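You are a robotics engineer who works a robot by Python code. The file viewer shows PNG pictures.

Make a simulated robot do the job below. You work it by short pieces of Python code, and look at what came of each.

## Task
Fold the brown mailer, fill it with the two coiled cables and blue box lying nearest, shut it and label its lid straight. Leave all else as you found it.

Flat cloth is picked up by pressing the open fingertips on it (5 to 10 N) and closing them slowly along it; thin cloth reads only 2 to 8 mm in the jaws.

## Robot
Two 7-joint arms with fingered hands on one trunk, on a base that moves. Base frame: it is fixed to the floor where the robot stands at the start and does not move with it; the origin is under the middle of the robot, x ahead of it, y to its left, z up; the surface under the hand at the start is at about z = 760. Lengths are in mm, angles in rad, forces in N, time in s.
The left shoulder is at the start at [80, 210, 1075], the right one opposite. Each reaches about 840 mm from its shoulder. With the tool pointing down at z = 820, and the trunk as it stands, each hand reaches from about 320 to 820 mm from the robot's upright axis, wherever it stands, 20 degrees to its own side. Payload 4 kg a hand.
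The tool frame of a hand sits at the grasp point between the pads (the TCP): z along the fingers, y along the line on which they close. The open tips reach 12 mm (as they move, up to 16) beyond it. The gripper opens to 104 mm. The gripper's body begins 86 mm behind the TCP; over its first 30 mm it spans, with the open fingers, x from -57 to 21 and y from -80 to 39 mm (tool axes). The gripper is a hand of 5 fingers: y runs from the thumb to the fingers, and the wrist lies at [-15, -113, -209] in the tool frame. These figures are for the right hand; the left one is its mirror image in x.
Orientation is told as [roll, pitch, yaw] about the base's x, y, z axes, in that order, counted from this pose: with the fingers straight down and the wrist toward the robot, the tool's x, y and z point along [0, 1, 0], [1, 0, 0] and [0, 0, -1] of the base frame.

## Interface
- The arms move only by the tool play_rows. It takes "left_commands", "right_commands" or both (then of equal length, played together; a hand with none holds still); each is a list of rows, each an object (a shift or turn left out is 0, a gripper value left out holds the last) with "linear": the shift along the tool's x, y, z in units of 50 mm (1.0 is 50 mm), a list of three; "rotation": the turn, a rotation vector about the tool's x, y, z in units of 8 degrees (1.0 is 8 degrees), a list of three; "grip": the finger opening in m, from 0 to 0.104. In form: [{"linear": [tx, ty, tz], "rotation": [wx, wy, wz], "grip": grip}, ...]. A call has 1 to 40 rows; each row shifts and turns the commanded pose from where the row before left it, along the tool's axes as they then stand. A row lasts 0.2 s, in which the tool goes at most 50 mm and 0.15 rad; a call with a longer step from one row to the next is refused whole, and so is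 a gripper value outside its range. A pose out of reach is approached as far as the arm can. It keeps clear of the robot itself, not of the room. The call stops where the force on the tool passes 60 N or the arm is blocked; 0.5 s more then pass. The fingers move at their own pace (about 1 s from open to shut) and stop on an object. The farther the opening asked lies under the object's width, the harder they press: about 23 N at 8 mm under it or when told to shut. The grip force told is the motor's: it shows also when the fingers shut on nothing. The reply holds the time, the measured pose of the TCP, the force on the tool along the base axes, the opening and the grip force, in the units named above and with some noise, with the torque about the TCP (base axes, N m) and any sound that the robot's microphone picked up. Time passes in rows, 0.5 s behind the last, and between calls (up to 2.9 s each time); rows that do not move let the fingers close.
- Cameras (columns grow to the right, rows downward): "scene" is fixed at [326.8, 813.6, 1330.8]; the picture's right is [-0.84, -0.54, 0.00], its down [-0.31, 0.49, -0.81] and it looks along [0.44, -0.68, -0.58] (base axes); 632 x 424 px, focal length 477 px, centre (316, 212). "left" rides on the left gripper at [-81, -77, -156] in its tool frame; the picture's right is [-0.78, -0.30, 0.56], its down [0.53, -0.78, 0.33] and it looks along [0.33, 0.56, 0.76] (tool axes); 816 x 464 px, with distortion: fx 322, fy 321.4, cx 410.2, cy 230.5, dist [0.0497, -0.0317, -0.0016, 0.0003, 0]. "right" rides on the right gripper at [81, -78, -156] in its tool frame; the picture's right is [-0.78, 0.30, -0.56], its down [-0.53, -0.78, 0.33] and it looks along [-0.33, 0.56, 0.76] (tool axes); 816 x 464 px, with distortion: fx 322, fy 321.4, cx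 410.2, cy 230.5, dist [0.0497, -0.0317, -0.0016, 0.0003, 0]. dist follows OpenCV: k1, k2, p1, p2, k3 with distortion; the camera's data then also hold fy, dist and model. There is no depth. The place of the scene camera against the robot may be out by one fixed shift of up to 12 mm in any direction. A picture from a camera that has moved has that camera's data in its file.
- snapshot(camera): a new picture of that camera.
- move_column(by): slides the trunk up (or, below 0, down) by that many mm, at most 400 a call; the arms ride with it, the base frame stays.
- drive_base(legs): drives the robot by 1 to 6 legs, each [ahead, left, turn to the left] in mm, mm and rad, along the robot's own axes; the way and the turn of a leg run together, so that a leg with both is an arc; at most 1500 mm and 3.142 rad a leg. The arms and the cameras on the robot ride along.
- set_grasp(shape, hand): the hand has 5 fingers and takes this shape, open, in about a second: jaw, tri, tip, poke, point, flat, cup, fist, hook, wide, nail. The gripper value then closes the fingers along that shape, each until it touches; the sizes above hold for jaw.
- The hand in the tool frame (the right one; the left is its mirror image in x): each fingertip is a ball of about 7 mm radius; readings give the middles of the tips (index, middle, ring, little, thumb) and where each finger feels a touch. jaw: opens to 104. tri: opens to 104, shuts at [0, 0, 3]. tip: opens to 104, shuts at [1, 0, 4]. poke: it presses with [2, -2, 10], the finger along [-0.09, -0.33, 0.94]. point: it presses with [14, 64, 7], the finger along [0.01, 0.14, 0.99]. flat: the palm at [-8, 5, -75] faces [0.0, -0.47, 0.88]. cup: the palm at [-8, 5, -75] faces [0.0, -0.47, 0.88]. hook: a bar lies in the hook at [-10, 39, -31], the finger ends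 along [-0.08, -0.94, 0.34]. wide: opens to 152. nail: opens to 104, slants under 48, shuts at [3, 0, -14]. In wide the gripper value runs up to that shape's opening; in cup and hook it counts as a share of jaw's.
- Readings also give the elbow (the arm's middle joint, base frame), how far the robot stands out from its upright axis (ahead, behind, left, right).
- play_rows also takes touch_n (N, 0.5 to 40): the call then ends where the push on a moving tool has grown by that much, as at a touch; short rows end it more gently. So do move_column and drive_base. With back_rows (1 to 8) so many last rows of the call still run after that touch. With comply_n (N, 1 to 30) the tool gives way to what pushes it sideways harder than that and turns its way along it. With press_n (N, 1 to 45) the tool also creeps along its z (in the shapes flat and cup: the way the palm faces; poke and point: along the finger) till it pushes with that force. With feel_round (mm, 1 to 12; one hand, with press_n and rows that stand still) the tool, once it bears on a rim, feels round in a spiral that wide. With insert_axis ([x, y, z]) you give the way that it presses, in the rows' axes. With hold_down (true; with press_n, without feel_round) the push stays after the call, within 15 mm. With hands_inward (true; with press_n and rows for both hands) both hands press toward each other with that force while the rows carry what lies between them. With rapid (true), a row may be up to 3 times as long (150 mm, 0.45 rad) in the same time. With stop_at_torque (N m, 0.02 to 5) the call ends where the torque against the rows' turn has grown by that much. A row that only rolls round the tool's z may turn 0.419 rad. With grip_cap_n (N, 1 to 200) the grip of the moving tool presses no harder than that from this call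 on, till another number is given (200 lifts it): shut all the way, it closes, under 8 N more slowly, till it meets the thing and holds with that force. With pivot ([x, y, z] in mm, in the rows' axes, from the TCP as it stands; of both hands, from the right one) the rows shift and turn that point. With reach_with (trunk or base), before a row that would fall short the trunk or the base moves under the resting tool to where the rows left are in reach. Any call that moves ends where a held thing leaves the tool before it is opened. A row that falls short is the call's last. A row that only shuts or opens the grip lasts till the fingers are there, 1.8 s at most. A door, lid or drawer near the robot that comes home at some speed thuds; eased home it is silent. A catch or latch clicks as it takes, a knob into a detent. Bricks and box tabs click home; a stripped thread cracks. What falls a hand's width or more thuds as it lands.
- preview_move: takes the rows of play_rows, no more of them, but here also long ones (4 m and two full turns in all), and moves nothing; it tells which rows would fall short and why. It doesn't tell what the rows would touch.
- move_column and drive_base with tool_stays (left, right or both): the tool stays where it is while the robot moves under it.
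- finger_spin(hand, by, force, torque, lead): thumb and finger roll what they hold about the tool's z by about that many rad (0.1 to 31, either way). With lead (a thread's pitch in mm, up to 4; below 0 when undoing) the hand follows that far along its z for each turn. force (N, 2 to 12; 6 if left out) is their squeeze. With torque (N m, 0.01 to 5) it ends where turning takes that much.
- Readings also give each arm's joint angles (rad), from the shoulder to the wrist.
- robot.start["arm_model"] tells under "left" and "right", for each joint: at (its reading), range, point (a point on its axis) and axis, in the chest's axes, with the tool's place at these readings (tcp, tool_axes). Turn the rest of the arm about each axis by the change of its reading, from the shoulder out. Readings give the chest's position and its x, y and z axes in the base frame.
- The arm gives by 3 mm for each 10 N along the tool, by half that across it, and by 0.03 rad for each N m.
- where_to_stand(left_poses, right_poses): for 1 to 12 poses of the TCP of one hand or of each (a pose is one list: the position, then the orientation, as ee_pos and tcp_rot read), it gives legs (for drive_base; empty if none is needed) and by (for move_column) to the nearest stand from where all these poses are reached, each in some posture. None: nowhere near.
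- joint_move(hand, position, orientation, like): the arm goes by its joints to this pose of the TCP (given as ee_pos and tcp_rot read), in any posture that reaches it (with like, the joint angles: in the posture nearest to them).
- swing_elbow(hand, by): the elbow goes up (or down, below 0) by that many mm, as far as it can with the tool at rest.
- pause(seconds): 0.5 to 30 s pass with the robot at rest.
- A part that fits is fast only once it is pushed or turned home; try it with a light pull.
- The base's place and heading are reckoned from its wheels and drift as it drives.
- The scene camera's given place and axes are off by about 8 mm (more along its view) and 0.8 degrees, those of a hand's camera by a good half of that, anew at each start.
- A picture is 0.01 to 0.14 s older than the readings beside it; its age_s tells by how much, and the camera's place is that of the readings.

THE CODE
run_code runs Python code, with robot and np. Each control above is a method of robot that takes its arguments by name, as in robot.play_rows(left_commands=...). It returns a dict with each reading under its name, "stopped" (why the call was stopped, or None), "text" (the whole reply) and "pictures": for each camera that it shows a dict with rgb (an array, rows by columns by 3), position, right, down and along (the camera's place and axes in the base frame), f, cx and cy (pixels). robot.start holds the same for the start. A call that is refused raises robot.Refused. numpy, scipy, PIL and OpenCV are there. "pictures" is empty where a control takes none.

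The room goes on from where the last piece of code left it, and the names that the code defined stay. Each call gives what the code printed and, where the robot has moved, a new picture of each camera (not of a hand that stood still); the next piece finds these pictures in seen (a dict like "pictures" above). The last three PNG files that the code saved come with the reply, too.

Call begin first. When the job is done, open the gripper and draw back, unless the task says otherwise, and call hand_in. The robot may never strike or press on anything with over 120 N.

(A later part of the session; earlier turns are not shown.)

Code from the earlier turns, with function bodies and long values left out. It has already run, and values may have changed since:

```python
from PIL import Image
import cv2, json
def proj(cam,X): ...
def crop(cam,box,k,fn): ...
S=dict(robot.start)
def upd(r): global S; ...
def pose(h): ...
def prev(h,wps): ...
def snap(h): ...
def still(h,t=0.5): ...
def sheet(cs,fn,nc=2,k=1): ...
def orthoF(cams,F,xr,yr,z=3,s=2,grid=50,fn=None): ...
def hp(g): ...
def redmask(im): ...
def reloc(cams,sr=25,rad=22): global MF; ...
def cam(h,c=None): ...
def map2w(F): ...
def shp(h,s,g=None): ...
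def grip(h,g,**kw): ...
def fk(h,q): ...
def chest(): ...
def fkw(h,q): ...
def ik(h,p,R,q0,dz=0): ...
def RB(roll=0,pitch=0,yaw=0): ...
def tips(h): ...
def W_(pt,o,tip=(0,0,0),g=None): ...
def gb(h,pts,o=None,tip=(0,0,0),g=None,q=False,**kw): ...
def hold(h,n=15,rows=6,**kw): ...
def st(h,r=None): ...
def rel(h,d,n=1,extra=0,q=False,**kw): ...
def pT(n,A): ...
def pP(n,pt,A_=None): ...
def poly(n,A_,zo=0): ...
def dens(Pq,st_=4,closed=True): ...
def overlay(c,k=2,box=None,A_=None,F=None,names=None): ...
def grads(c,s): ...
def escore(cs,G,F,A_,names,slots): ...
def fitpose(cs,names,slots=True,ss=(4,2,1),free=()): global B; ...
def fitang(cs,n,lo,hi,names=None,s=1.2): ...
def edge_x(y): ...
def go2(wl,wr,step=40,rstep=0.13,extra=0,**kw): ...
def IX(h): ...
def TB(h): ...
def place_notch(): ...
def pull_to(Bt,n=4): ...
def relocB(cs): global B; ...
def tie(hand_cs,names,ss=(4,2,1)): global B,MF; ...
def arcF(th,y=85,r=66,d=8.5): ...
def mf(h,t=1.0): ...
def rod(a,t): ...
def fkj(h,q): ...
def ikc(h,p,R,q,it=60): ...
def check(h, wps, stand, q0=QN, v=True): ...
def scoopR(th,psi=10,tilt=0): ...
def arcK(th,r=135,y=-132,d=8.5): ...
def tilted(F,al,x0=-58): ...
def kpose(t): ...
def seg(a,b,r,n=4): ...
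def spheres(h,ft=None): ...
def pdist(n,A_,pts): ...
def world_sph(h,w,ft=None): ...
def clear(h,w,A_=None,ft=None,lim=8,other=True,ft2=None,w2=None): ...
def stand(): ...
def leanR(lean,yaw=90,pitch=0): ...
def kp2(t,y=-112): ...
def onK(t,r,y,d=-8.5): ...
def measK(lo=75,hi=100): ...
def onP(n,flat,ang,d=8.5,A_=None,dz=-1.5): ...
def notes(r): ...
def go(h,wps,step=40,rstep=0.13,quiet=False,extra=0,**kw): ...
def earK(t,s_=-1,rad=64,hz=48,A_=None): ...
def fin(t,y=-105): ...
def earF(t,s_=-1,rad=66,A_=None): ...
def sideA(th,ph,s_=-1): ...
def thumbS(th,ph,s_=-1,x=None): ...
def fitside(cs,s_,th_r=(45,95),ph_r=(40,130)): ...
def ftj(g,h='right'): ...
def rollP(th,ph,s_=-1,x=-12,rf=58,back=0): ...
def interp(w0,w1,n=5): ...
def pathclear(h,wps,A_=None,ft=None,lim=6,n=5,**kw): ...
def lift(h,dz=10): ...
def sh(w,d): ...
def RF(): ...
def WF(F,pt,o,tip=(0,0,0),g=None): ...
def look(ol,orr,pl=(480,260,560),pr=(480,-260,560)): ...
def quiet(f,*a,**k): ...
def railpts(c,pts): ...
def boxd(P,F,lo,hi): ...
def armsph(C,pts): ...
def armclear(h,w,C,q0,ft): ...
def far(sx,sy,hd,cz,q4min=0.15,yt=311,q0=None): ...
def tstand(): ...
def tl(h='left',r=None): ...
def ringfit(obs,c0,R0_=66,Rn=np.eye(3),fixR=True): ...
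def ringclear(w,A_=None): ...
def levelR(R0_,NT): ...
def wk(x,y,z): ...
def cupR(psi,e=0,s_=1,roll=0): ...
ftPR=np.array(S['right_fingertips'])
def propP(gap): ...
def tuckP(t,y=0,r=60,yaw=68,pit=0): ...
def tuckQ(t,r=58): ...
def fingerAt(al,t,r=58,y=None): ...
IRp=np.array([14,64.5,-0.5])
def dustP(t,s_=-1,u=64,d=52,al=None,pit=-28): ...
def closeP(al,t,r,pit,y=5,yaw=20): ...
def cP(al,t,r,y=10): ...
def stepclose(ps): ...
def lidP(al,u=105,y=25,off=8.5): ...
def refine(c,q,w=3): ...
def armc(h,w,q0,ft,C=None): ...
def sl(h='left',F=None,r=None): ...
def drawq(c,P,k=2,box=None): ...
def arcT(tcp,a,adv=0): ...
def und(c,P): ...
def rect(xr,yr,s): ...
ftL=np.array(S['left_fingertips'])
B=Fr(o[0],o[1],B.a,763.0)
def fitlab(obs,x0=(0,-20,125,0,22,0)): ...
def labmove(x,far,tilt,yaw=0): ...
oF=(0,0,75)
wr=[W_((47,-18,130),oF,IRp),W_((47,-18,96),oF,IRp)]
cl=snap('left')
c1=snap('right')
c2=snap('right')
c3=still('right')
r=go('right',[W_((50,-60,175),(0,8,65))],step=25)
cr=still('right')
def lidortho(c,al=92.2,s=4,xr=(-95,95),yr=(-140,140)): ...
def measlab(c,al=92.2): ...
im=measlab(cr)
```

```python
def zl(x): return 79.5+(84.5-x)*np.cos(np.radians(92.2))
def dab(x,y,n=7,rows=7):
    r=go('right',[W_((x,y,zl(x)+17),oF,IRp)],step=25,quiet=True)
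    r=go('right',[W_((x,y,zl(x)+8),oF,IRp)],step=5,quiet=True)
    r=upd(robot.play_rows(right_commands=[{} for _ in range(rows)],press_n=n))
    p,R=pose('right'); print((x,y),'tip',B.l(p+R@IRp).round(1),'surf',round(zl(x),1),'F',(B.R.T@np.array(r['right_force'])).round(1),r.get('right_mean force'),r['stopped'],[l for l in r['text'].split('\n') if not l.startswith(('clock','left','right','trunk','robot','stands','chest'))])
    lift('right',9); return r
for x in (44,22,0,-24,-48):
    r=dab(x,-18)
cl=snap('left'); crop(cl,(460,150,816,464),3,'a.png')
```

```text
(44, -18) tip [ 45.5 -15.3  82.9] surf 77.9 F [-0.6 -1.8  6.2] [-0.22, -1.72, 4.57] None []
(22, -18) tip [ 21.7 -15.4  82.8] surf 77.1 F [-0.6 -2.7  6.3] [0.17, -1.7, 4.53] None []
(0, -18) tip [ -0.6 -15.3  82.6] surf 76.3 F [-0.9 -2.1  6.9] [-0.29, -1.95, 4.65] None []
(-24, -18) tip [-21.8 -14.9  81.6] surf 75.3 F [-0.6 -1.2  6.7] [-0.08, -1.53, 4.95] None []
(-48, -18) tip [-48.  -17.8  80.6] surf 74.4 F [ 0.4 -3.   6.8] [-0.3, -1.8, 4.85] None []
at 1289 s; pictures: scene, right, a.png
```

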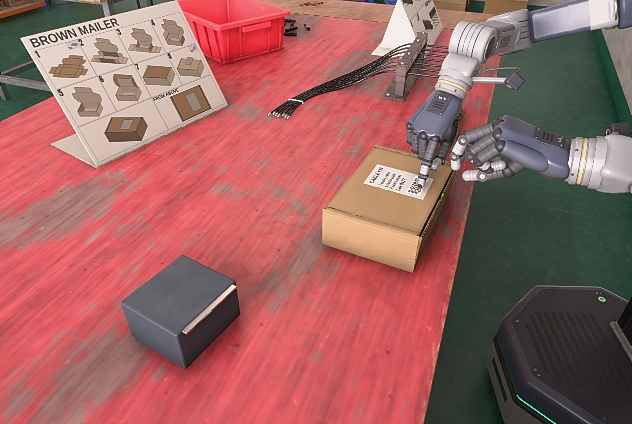

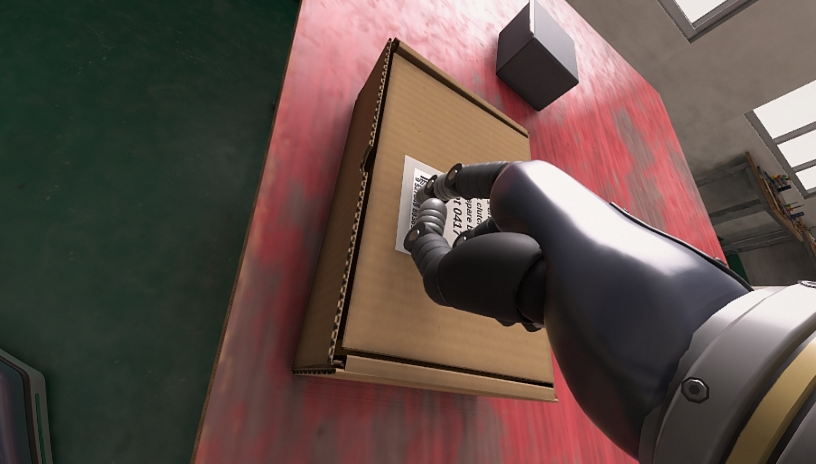

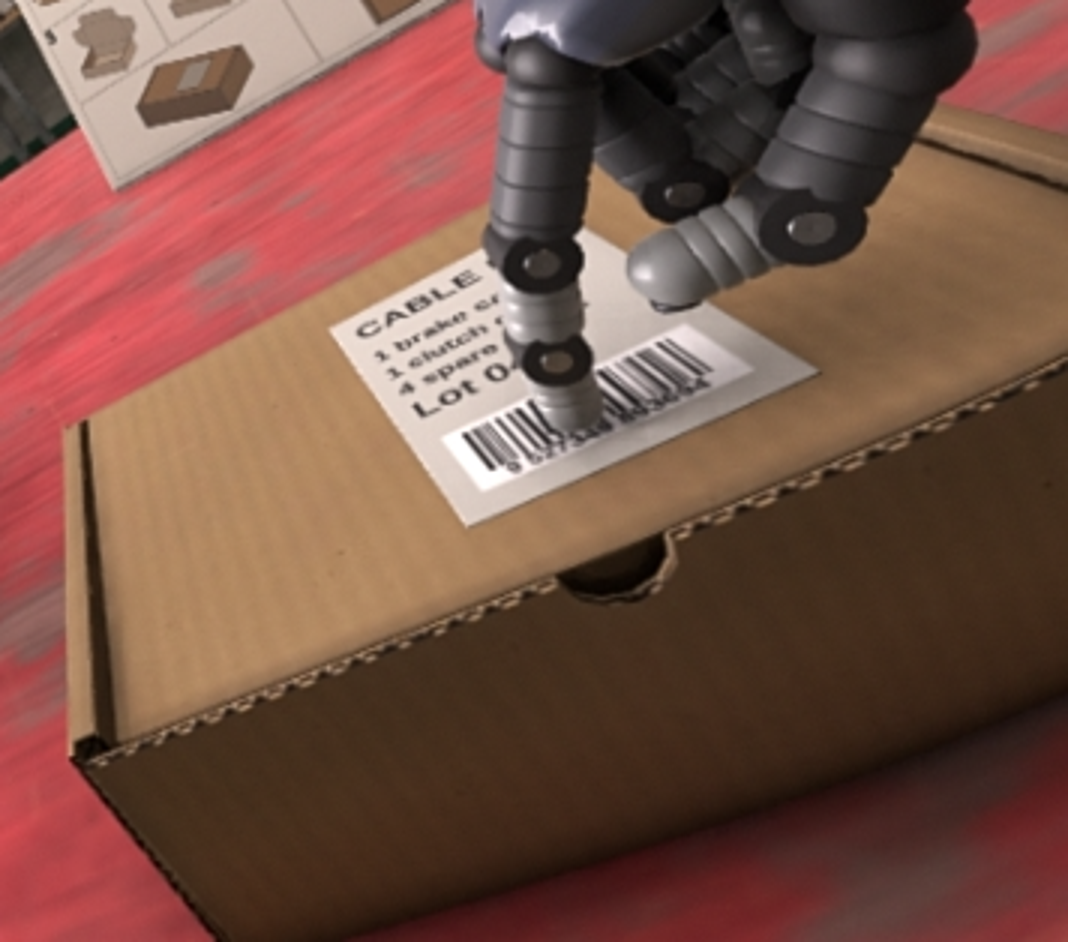

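```python
for x in (-49,-25,-2,22,45): r=dab(x,8,n=8)
for x in (45,22,-2,-25,-49): r=dab(x,-48,n=8)
r=go('right',[W_((50,-60,175),(0,8,65))],step=25)
cr=still('right'); im=measlab(cr); Image.fromarray(im).save('a.png')
```

```text
(-49, 8) tip [-46.1   9.3  80.5] surf 74.4 F [-0.2 -1.3  6. ] [0.0, -1.88, 5.97] None []
(-25, 8) tip [-25.2   8.   80.7] surf 75.3 F [-0.  -2.5  9.3] [-0.11, -1.97, 5.45] None []
(-2, 8) tip [-1.2  9.2 81.6] surf 76.2 F [ 0.6 -2.8  6.7] [-0.27, -2.03, 5.47] None []
(22, 8) tip [22.6  7.6 81.6] surf 77.1 F [-1.3 -1.9  7.2] [-0.9, -2.01, 5.23] None []
(45, 8) tip [45.6  8.6 83.1] surf 78.0 F [-0.8 -2.8  7.3] [-0.32, -2.13, 5.17] None []
(45, -48) tip [ 45.7 -47.2  83.7] surf 78.0 F [-0.3 -4.2  7.4] [0.06, -2.04, 5.27] None []
(22, -48) tip [ 24.1 -46.5  82.2] surf 77.1 F [ 0.1 -2.6  8.8] [0.18, -1.97, 4.9] None []
(-2, -48) tip [ -2.  -45.6  81.9] surf 76.2 F [ 0.3 -2.   6.3] [0.03, -1.98, 5.19] None []
(-25, -48) tip [-25.5 -46.   81.2] surf 75.3 F [-2.1 -1.3  6.6] [-0.36, -1.78, 5.1] None []
(-49, -48) tip [-47.9 -46.3  80.4] surf 74.4 F [-0.6 -2.8  8.4] [0.4, -2.01, 5.44] None []
label corners [[53.599998474121094, 19.700000762939453], [54.5, -56.70000076293945], [-59.599998474121094, -58.099998474121094], [-60.5, 18.399999618530273]] centre [ -3.  -19.2] angle 0.67
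at 1330 s; pictures: scene, right, a.png
```

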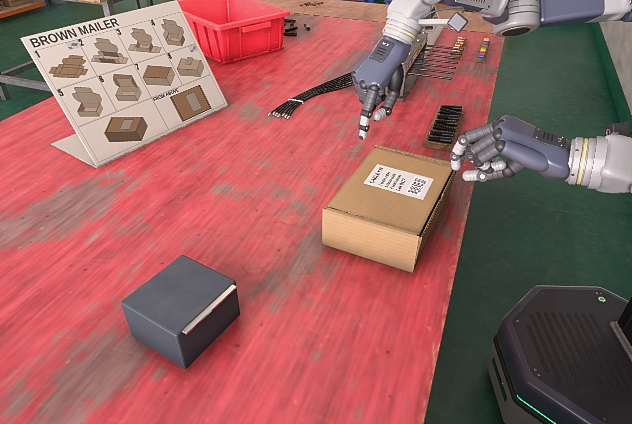

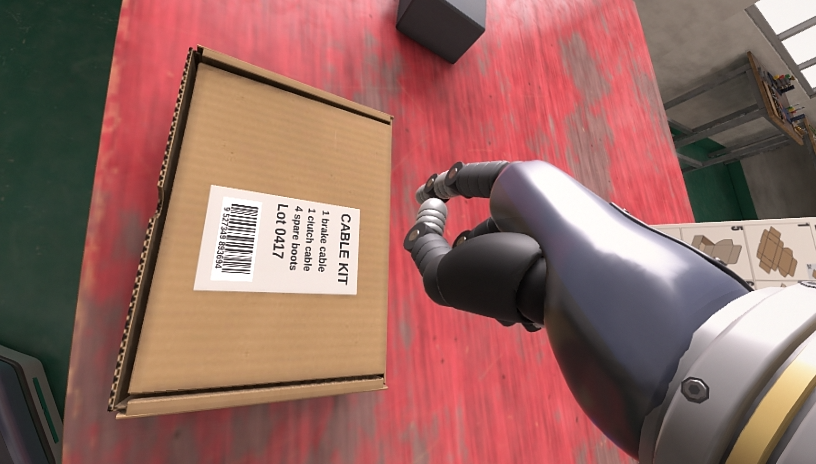

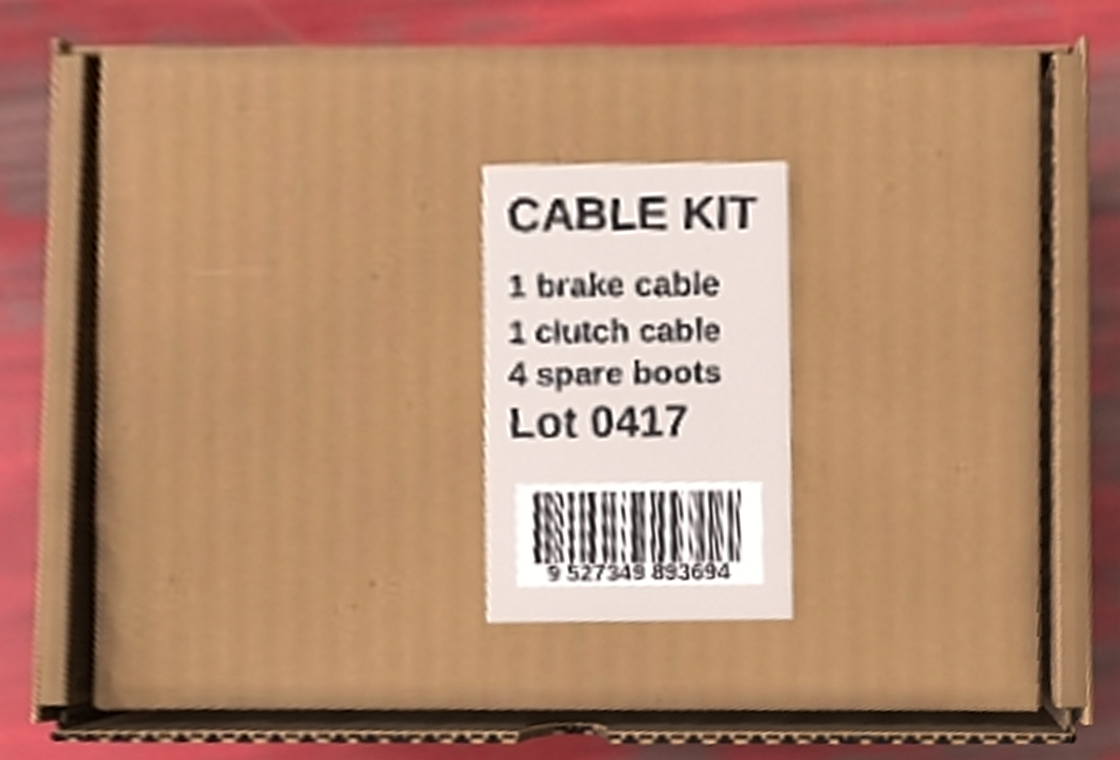

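```python
def stroke(p0,p1,n=2.5,step=2):
    go('right',[W_((p0[0],p0[1],zl(p0[0])+17),oF,IRp)],step=25,quiet=True)
    go('right',[W_((p0[0],p0[1],zl(p0[0])+7),oF,IRp)],step=5,quiet=True)
    p,R=pose('right'); d=np.array([p1[0]-p0[0],p1[1]-p0[1],zl(p1[0])-zl(p0[0])]); k=int(np.ceil(np.linalg.norm(d)/step)); v=R.T@(B.R@d)/k/50
    r=upd(robot.play_rows(right_commands=[{} for _ in range(4)]+[{'linear':list(v)} for _ in range(k)],press_n=n)); st('right',r); lift('right',9)
stroke((0,-19),(12,-19))
r=go('right',[W_((50,-60,175),(0,8,65))],step=25)
cr=still('right'); im=measlab(cr); Image.fromarray(im).save('a.png')
```

```text
R tcp [  8.  -82.8  81.8] rpy [ 0.  -0.3 75.1] F [-0.1 -0.2  3.6] g 96.0 0.1 idx [ 10.4 -19.6  82.5] thb [ -1.4 -49.  109. ]
  > right_touch: [[14.0, 63.7, 5.3], -, -, -, -]
label corners [[54.0, 19.100000381469727], [54.900001525878906, -57.0], [-59.099998474121094, -58.400001525878906], [-60.0, 17.799999237060547]] centre [ -2.5 -19.6] angle 0.67
at 1337 s; pictures: scene, right, a.png
```

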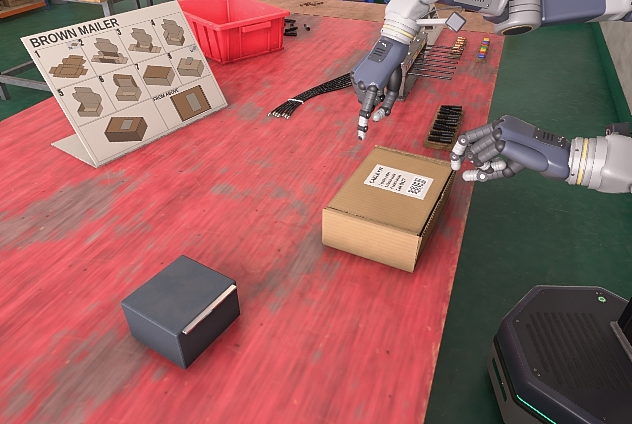

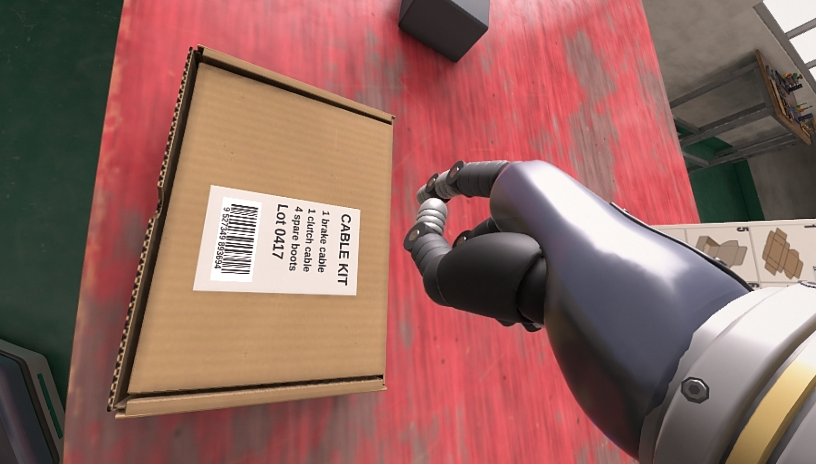

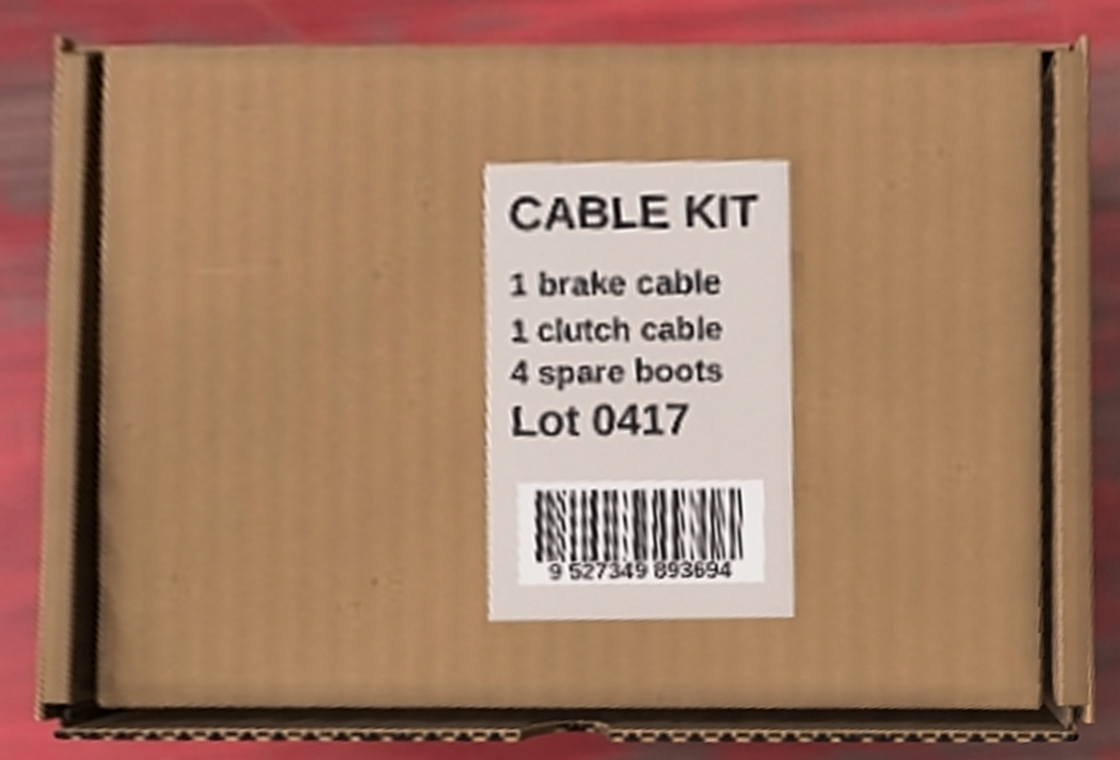

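```python
stroke((-55,-19),(51,-19),n=5,step=3)
r=go('right',[W_((50,-60,175),(0,8,65))],step=25); cr=still('right'); im=measlab(cr); Image.fromarray(im).save('a.png')
```

```text
R tcp [ 46.6 -83.9  81.3] rpy [ 0.5 -0.6 75.5] F [-2.2 -1.   3.2] g 0.2 0.1 idx [ 49.  -19.2  81.7] thb [ 37.1 -50.3 108.7]
  > right_touch: [[14.2, 64.7, 4.6], -, -, -, -]
label corners [[54.900001525878906, 20.399999618530273], [55.900001525878906, -55.900001525878906], [-58.20000076293945, -57.29999923706055], [-59.20000076293945, 19.0]] centre [ -1.6 -18.5] angle 0.73
at 1351 s; pictures: scene, right, a.png
```

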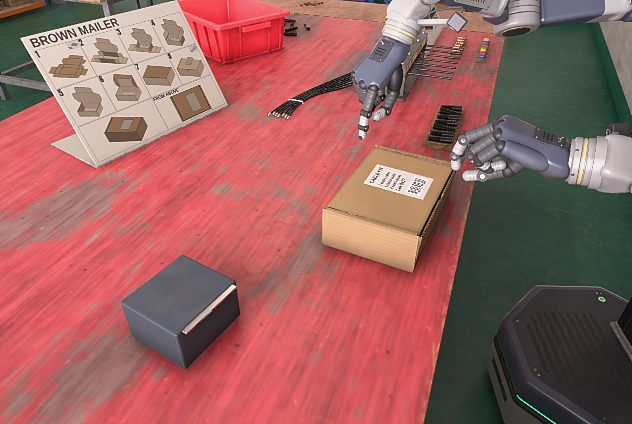

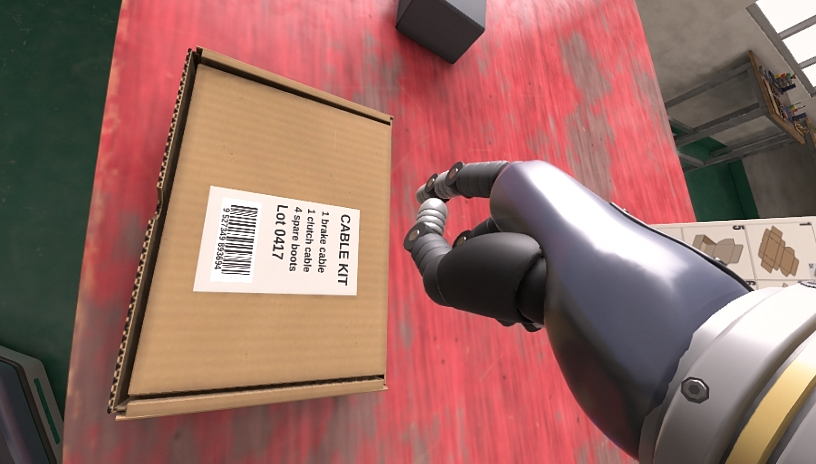

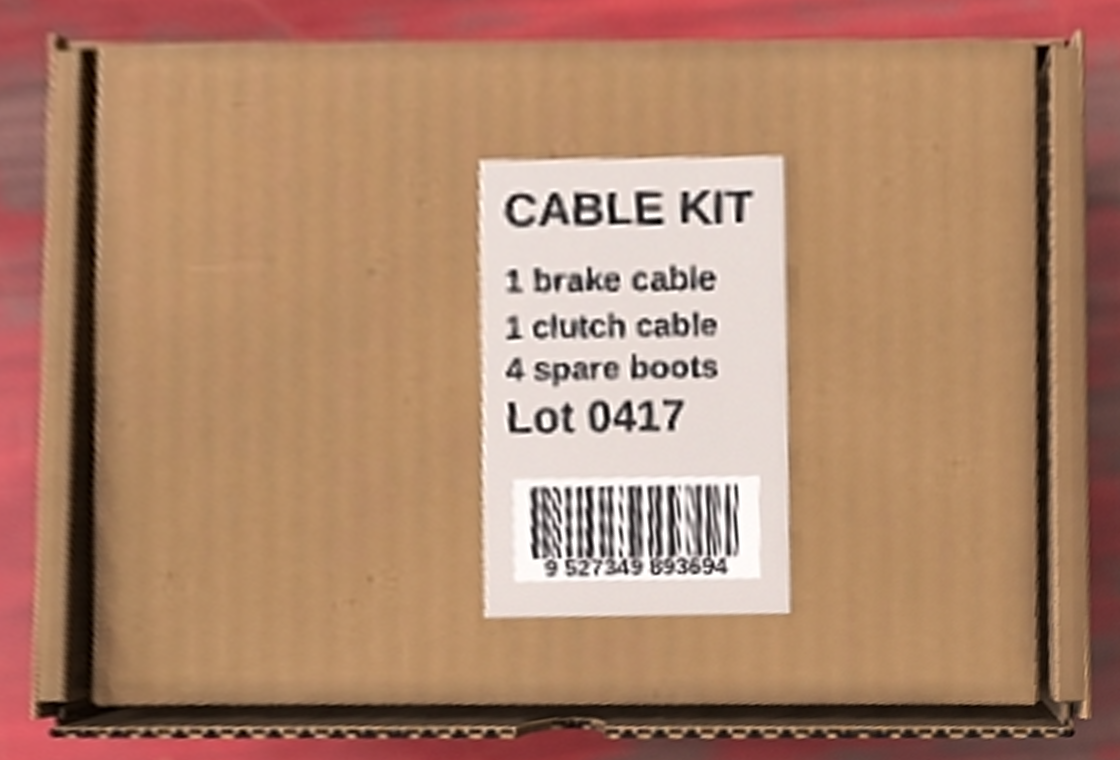

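```python
stroke((-54,9),(51,9),n=5,step=3)
stroke((-54,-47),(51,-47),n=5,step=3)
r=go('right',[W_((50,-60,175),(0,8,65))],step=25); cr=still('right'); im=measlab(cr); Image.fromarray(im).save('a.png')
cl=snap('left'); s3=snap('scene'); crop(s3,(300,125,480,285),6,'b.png'); crop(cl,(460,150,816,464),3,'c.png')
```

```text
R tcp [ 46.3 -53.9  81.7] rpy [ 0.1 -0.5 75.2] F [-1.9 -0.7  4. ] g 0.1 0.0 idx [49.3 10.9 83. ] thb [ 36.8 -20.2 109. ]
  > right_touch: [[14.6, 64.3, 5.2], -, -, -, -]
R tcp [  45.2 -110.2   81.5] rpy [ 0.2 -0.6 75.6] F [-1.8 -0.4  4.1] g 96.0 0.1 idx [ 47.1 -46.3  82.1] thb [ 35.6 -76.6 108.9]
  > right_touch: [[12.5, 65.3, 4.4], -, -, -, -]
label corners [[54.20000076293945, 19.899999618530273], [54.900001525878906, -56.29999923706055], [-58.900001525878906, -57.400001525878906], [-59.599998474121094, 18.899999618530273]] centre [ -2.3 -18.7] angle 0.53
at 1376 s; pictures: scene, right, a.png, b.png, c.png
```

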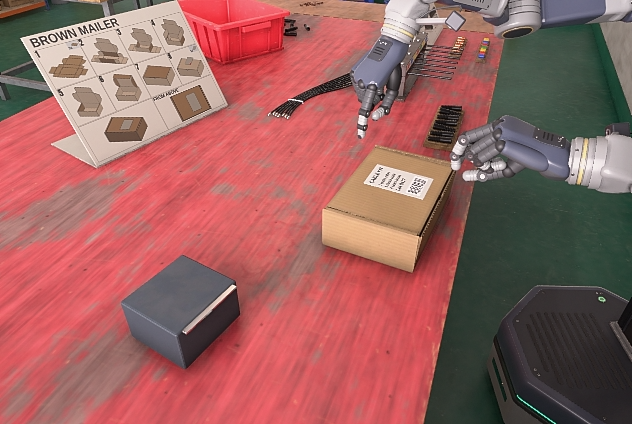

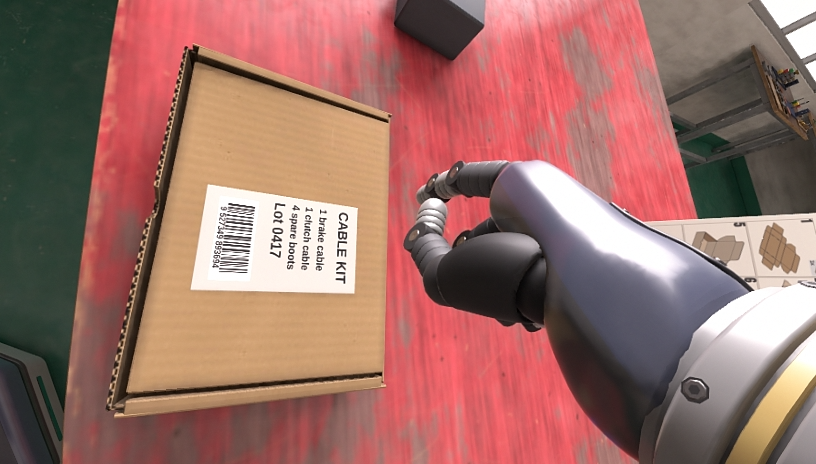

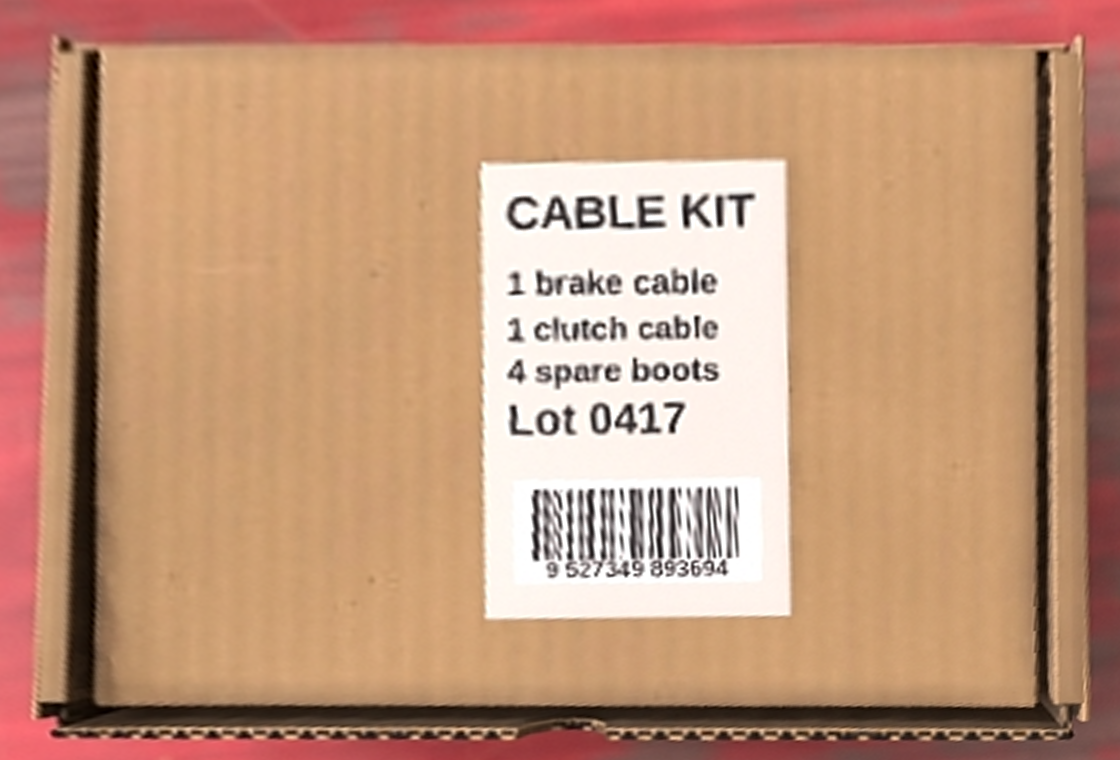

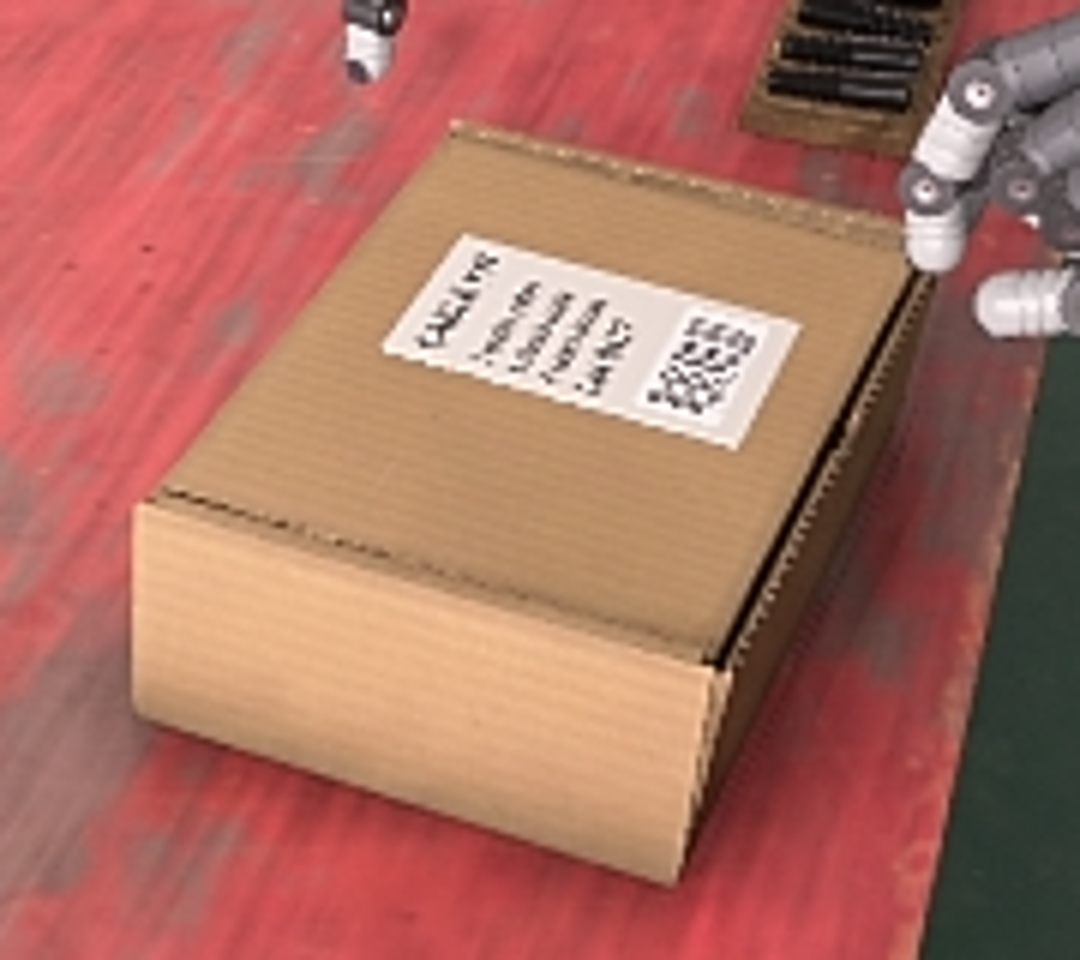

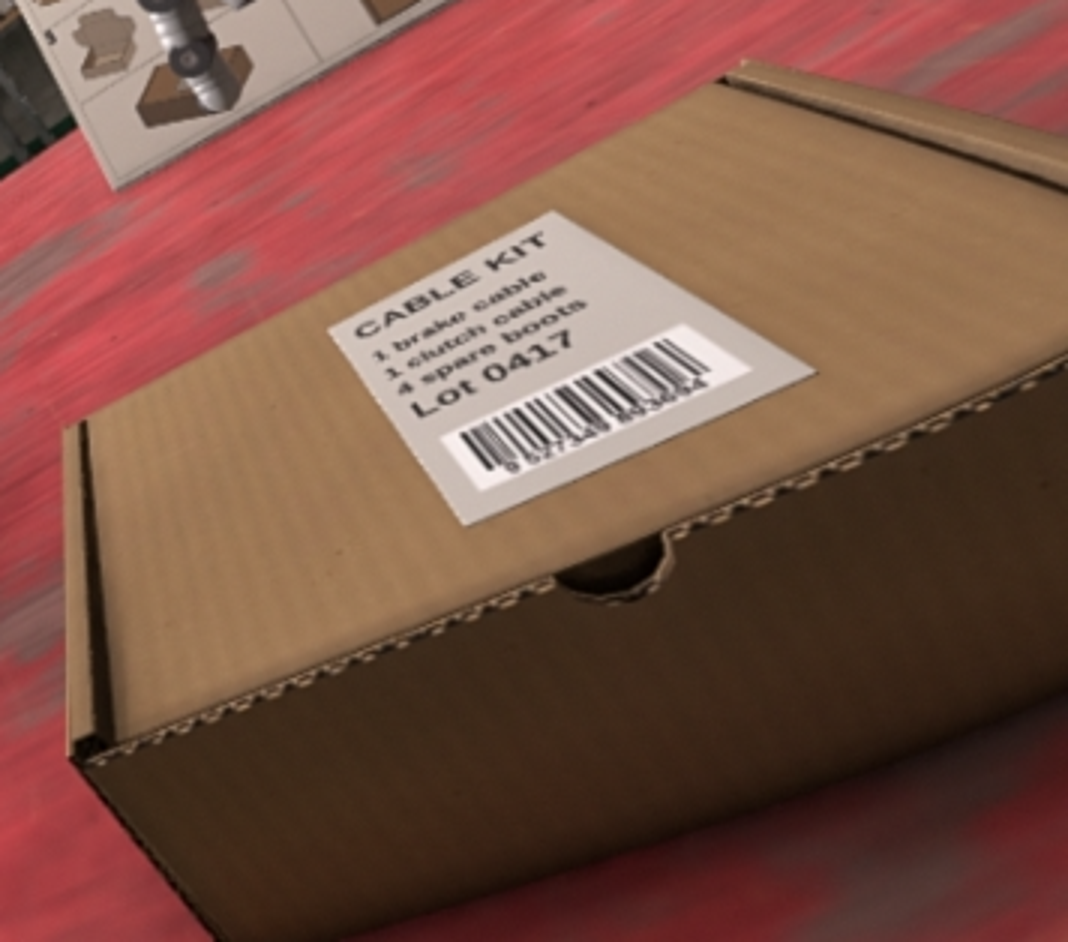

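```python
oW=(0,-45,0); tipW=np.array([0,13,4.])
wl=[W_((-135,35,110),oW,tipW),W_((-112,30,60),oW,tipW),W_((-102,30,60),oW,tipW)]
ftn=np.array(S['left_fingertips']); wh=W_((68,20,zl(68)+8),oF,IRp)
pathclear('left',wl,ft=ftn,lim=10,ft2=ftPR,w2=wh); r=prev('left',wl+[W_((-92,30,60),oW,tipW)])
if 'every row' in r['text']:
    go('right',[sh(wh,(0,0,15))],step=25); go('right',[wh],step=5); hold('right',9,rows=8)
    r=go('left',wl[:2],step=25); r=go('left',wl[2:],step=5,touch_n=2); st('left',r)
    f0=snap('right')
    for i in range(12):
        r=rel('left',(1.2,0,0),q=True,extra=2); f=B.R.T@np.array(r['left_mean force']); print(tips('left')[:2].round(1).tolist(),f.round(1),r.get('left_touch') is not None)
        if f[0]<-5: break
    f1=snap('right'); st('right')
    sheet([f0,f1],'a.png',nc=1)
```

```text
0 {}
1 {}
2 {'idxT-F': 8, 'idx-F': 8, 'midT-F': 8}
every row is in reach
left fingertips at the last pose, as now bent (base frame): [[508.0, 121.0, 822.0], [506.0, 138.0, 822.0], [450.0, 150.0, 850.0], [443.0, 160.0, 854.0], [488.0, 128.0, 806.0]]
R tcp [ 66.3 -42.5  80.8] rpy [ 0.3 -1.4 74.8] F [-1.8 -4.3  8.2] g 96.0 0.1 idx [69.5 20.6 82.8] thb [ 57.1  -9.2 108.7]
  > right_mean force: [-0.19, -2.39, 5.74]
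  > right_still pressing with: 9
  > right_touch: [[12.1, 65.5, 5.5], -, -, -, -]
L tcp [-116.1   32.1   54.3] rpy [ -0.1 -45.    0.3] F [-0.1  0.6 -0.5] g 11.8 0.1 idx [-104.9   22.9   60.7] thb [-122.2   31.5   42.7]
  STOPPED: stopped in row 3 (left hand): the force on the tool changed by as much as was asked; the c
  > left_touch: [-, [8.2, 32.0, 1.4], -, -, -]
[[-103.5, 22.1, 61.9], [-103.8, 40.2, 61.0]] [-1.6 -0.1  0.8] True
[[-101.3, 22.8, 59.6], [-101.6, 41.0, 58.7]] [-1.9 -0.3 -0. ] True
[[-100.0, 22.7, 60.5], [-99.9, 41.1, 60.3]] [-2.  -0.6  0.3] True
[[-99.6, 23.4, 60.5], [-99.3, 40.4, 59.6]] [-3.2 -0.  -0.3] True
[[-98.9, 21.5, 60.1], [-100.4, 39.5, 59.7]] [-4.8  0.2 -0. ] True
[[-98.0, 23.8, 60.5], [-97.4, 41.3, 59.9]] [-6.   0.3  0.2] True
R tcp [ 67.5 -40.6  81.1] rpy [ 0.1 -1.8 74.4] F [1.9 0.9 8.8] g 0.0 0.0 idx [72.4 23.8 83.1] thb [ 58.3  -7.4 109.1]
at 1389 s; pictures: scene, right, left, a.png
```

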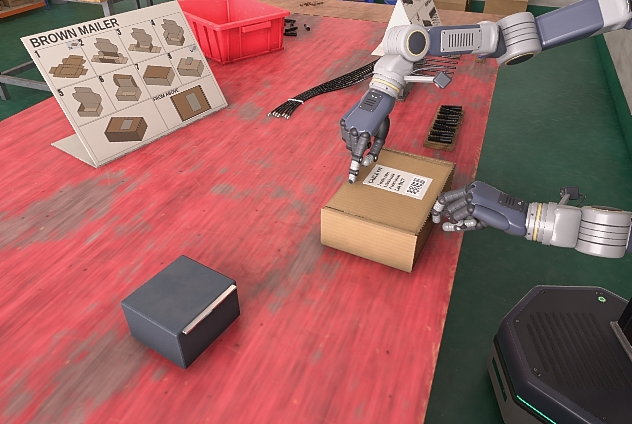

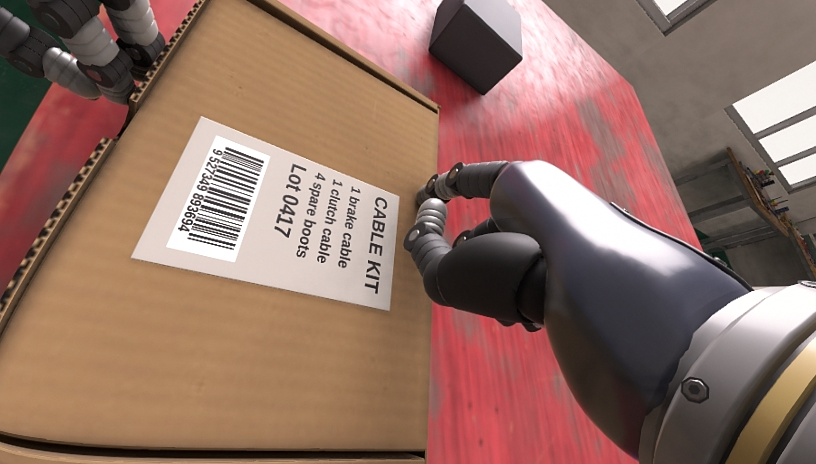

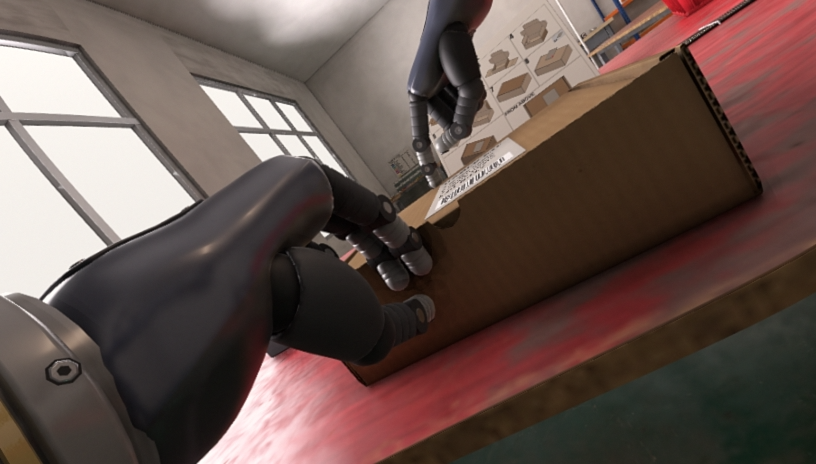

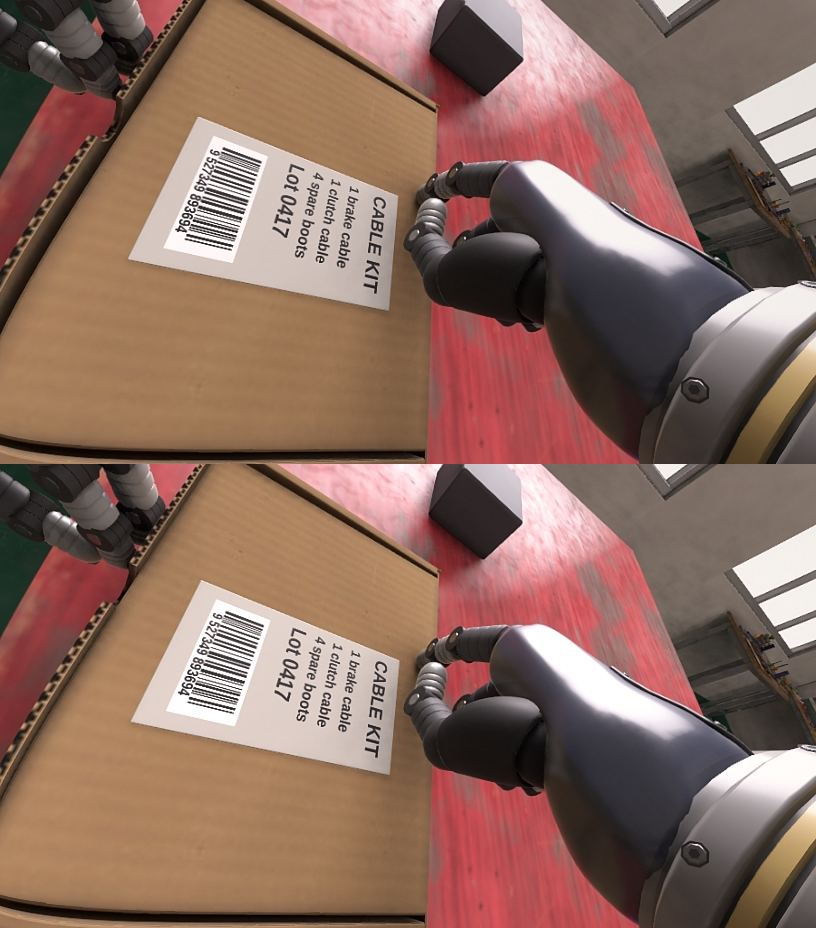

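```python
print(mf('left',3))
r=rel('left',(-10,0,0),n=10); 
if r['stopped']: r=rel('left',(-8,0,0),n=8)
r=rel('left',(-20,0,10),n=2)
r=lift('right',12)
r=go('left',[W_((-130,90,200),(0,-45,0))],step=25)
r=go('right',[W_((50,-60,175),(0,8,65))],step=25)
r=upd(robot.pause(seconds=5)); cr=snap('right'); im=measlab(cr); Image.fromarray(im).save('a.png')
s3=snap('scene'); crop(s3,(300,125,480,285),6,'b.png')
```

```text
[-5.37  0.77 -0.29]
L tcp [-116.7   31.5   54.5] rpy [  0.2 -44.6  -0.1] F [ 0.4 -0.5 -0.3] g 11.4 0.0 idx [-105.5   22.3   60.8] thb [-122.9   31.    42.9]
L tcp [-138.    33.3   63.1] rpy [  0.2 -44.6  -0.1] F [ 0.6 -0.3 -0.6] g 11.4 0.1 idx [-126.7   24.1   69.4] thb [-144.1   32.8   51.5]
label corners [[56.5, 19.799999237060547], [56.900001525878906, -56.099998474121094], [-56.5, -56.599998474121094], [-56.79999923706055, 19.299999237060547]] centre [  0.  -18.4] angle 0.25
at 1405 s; pictures: scene, right, left, a.png, b.png
```

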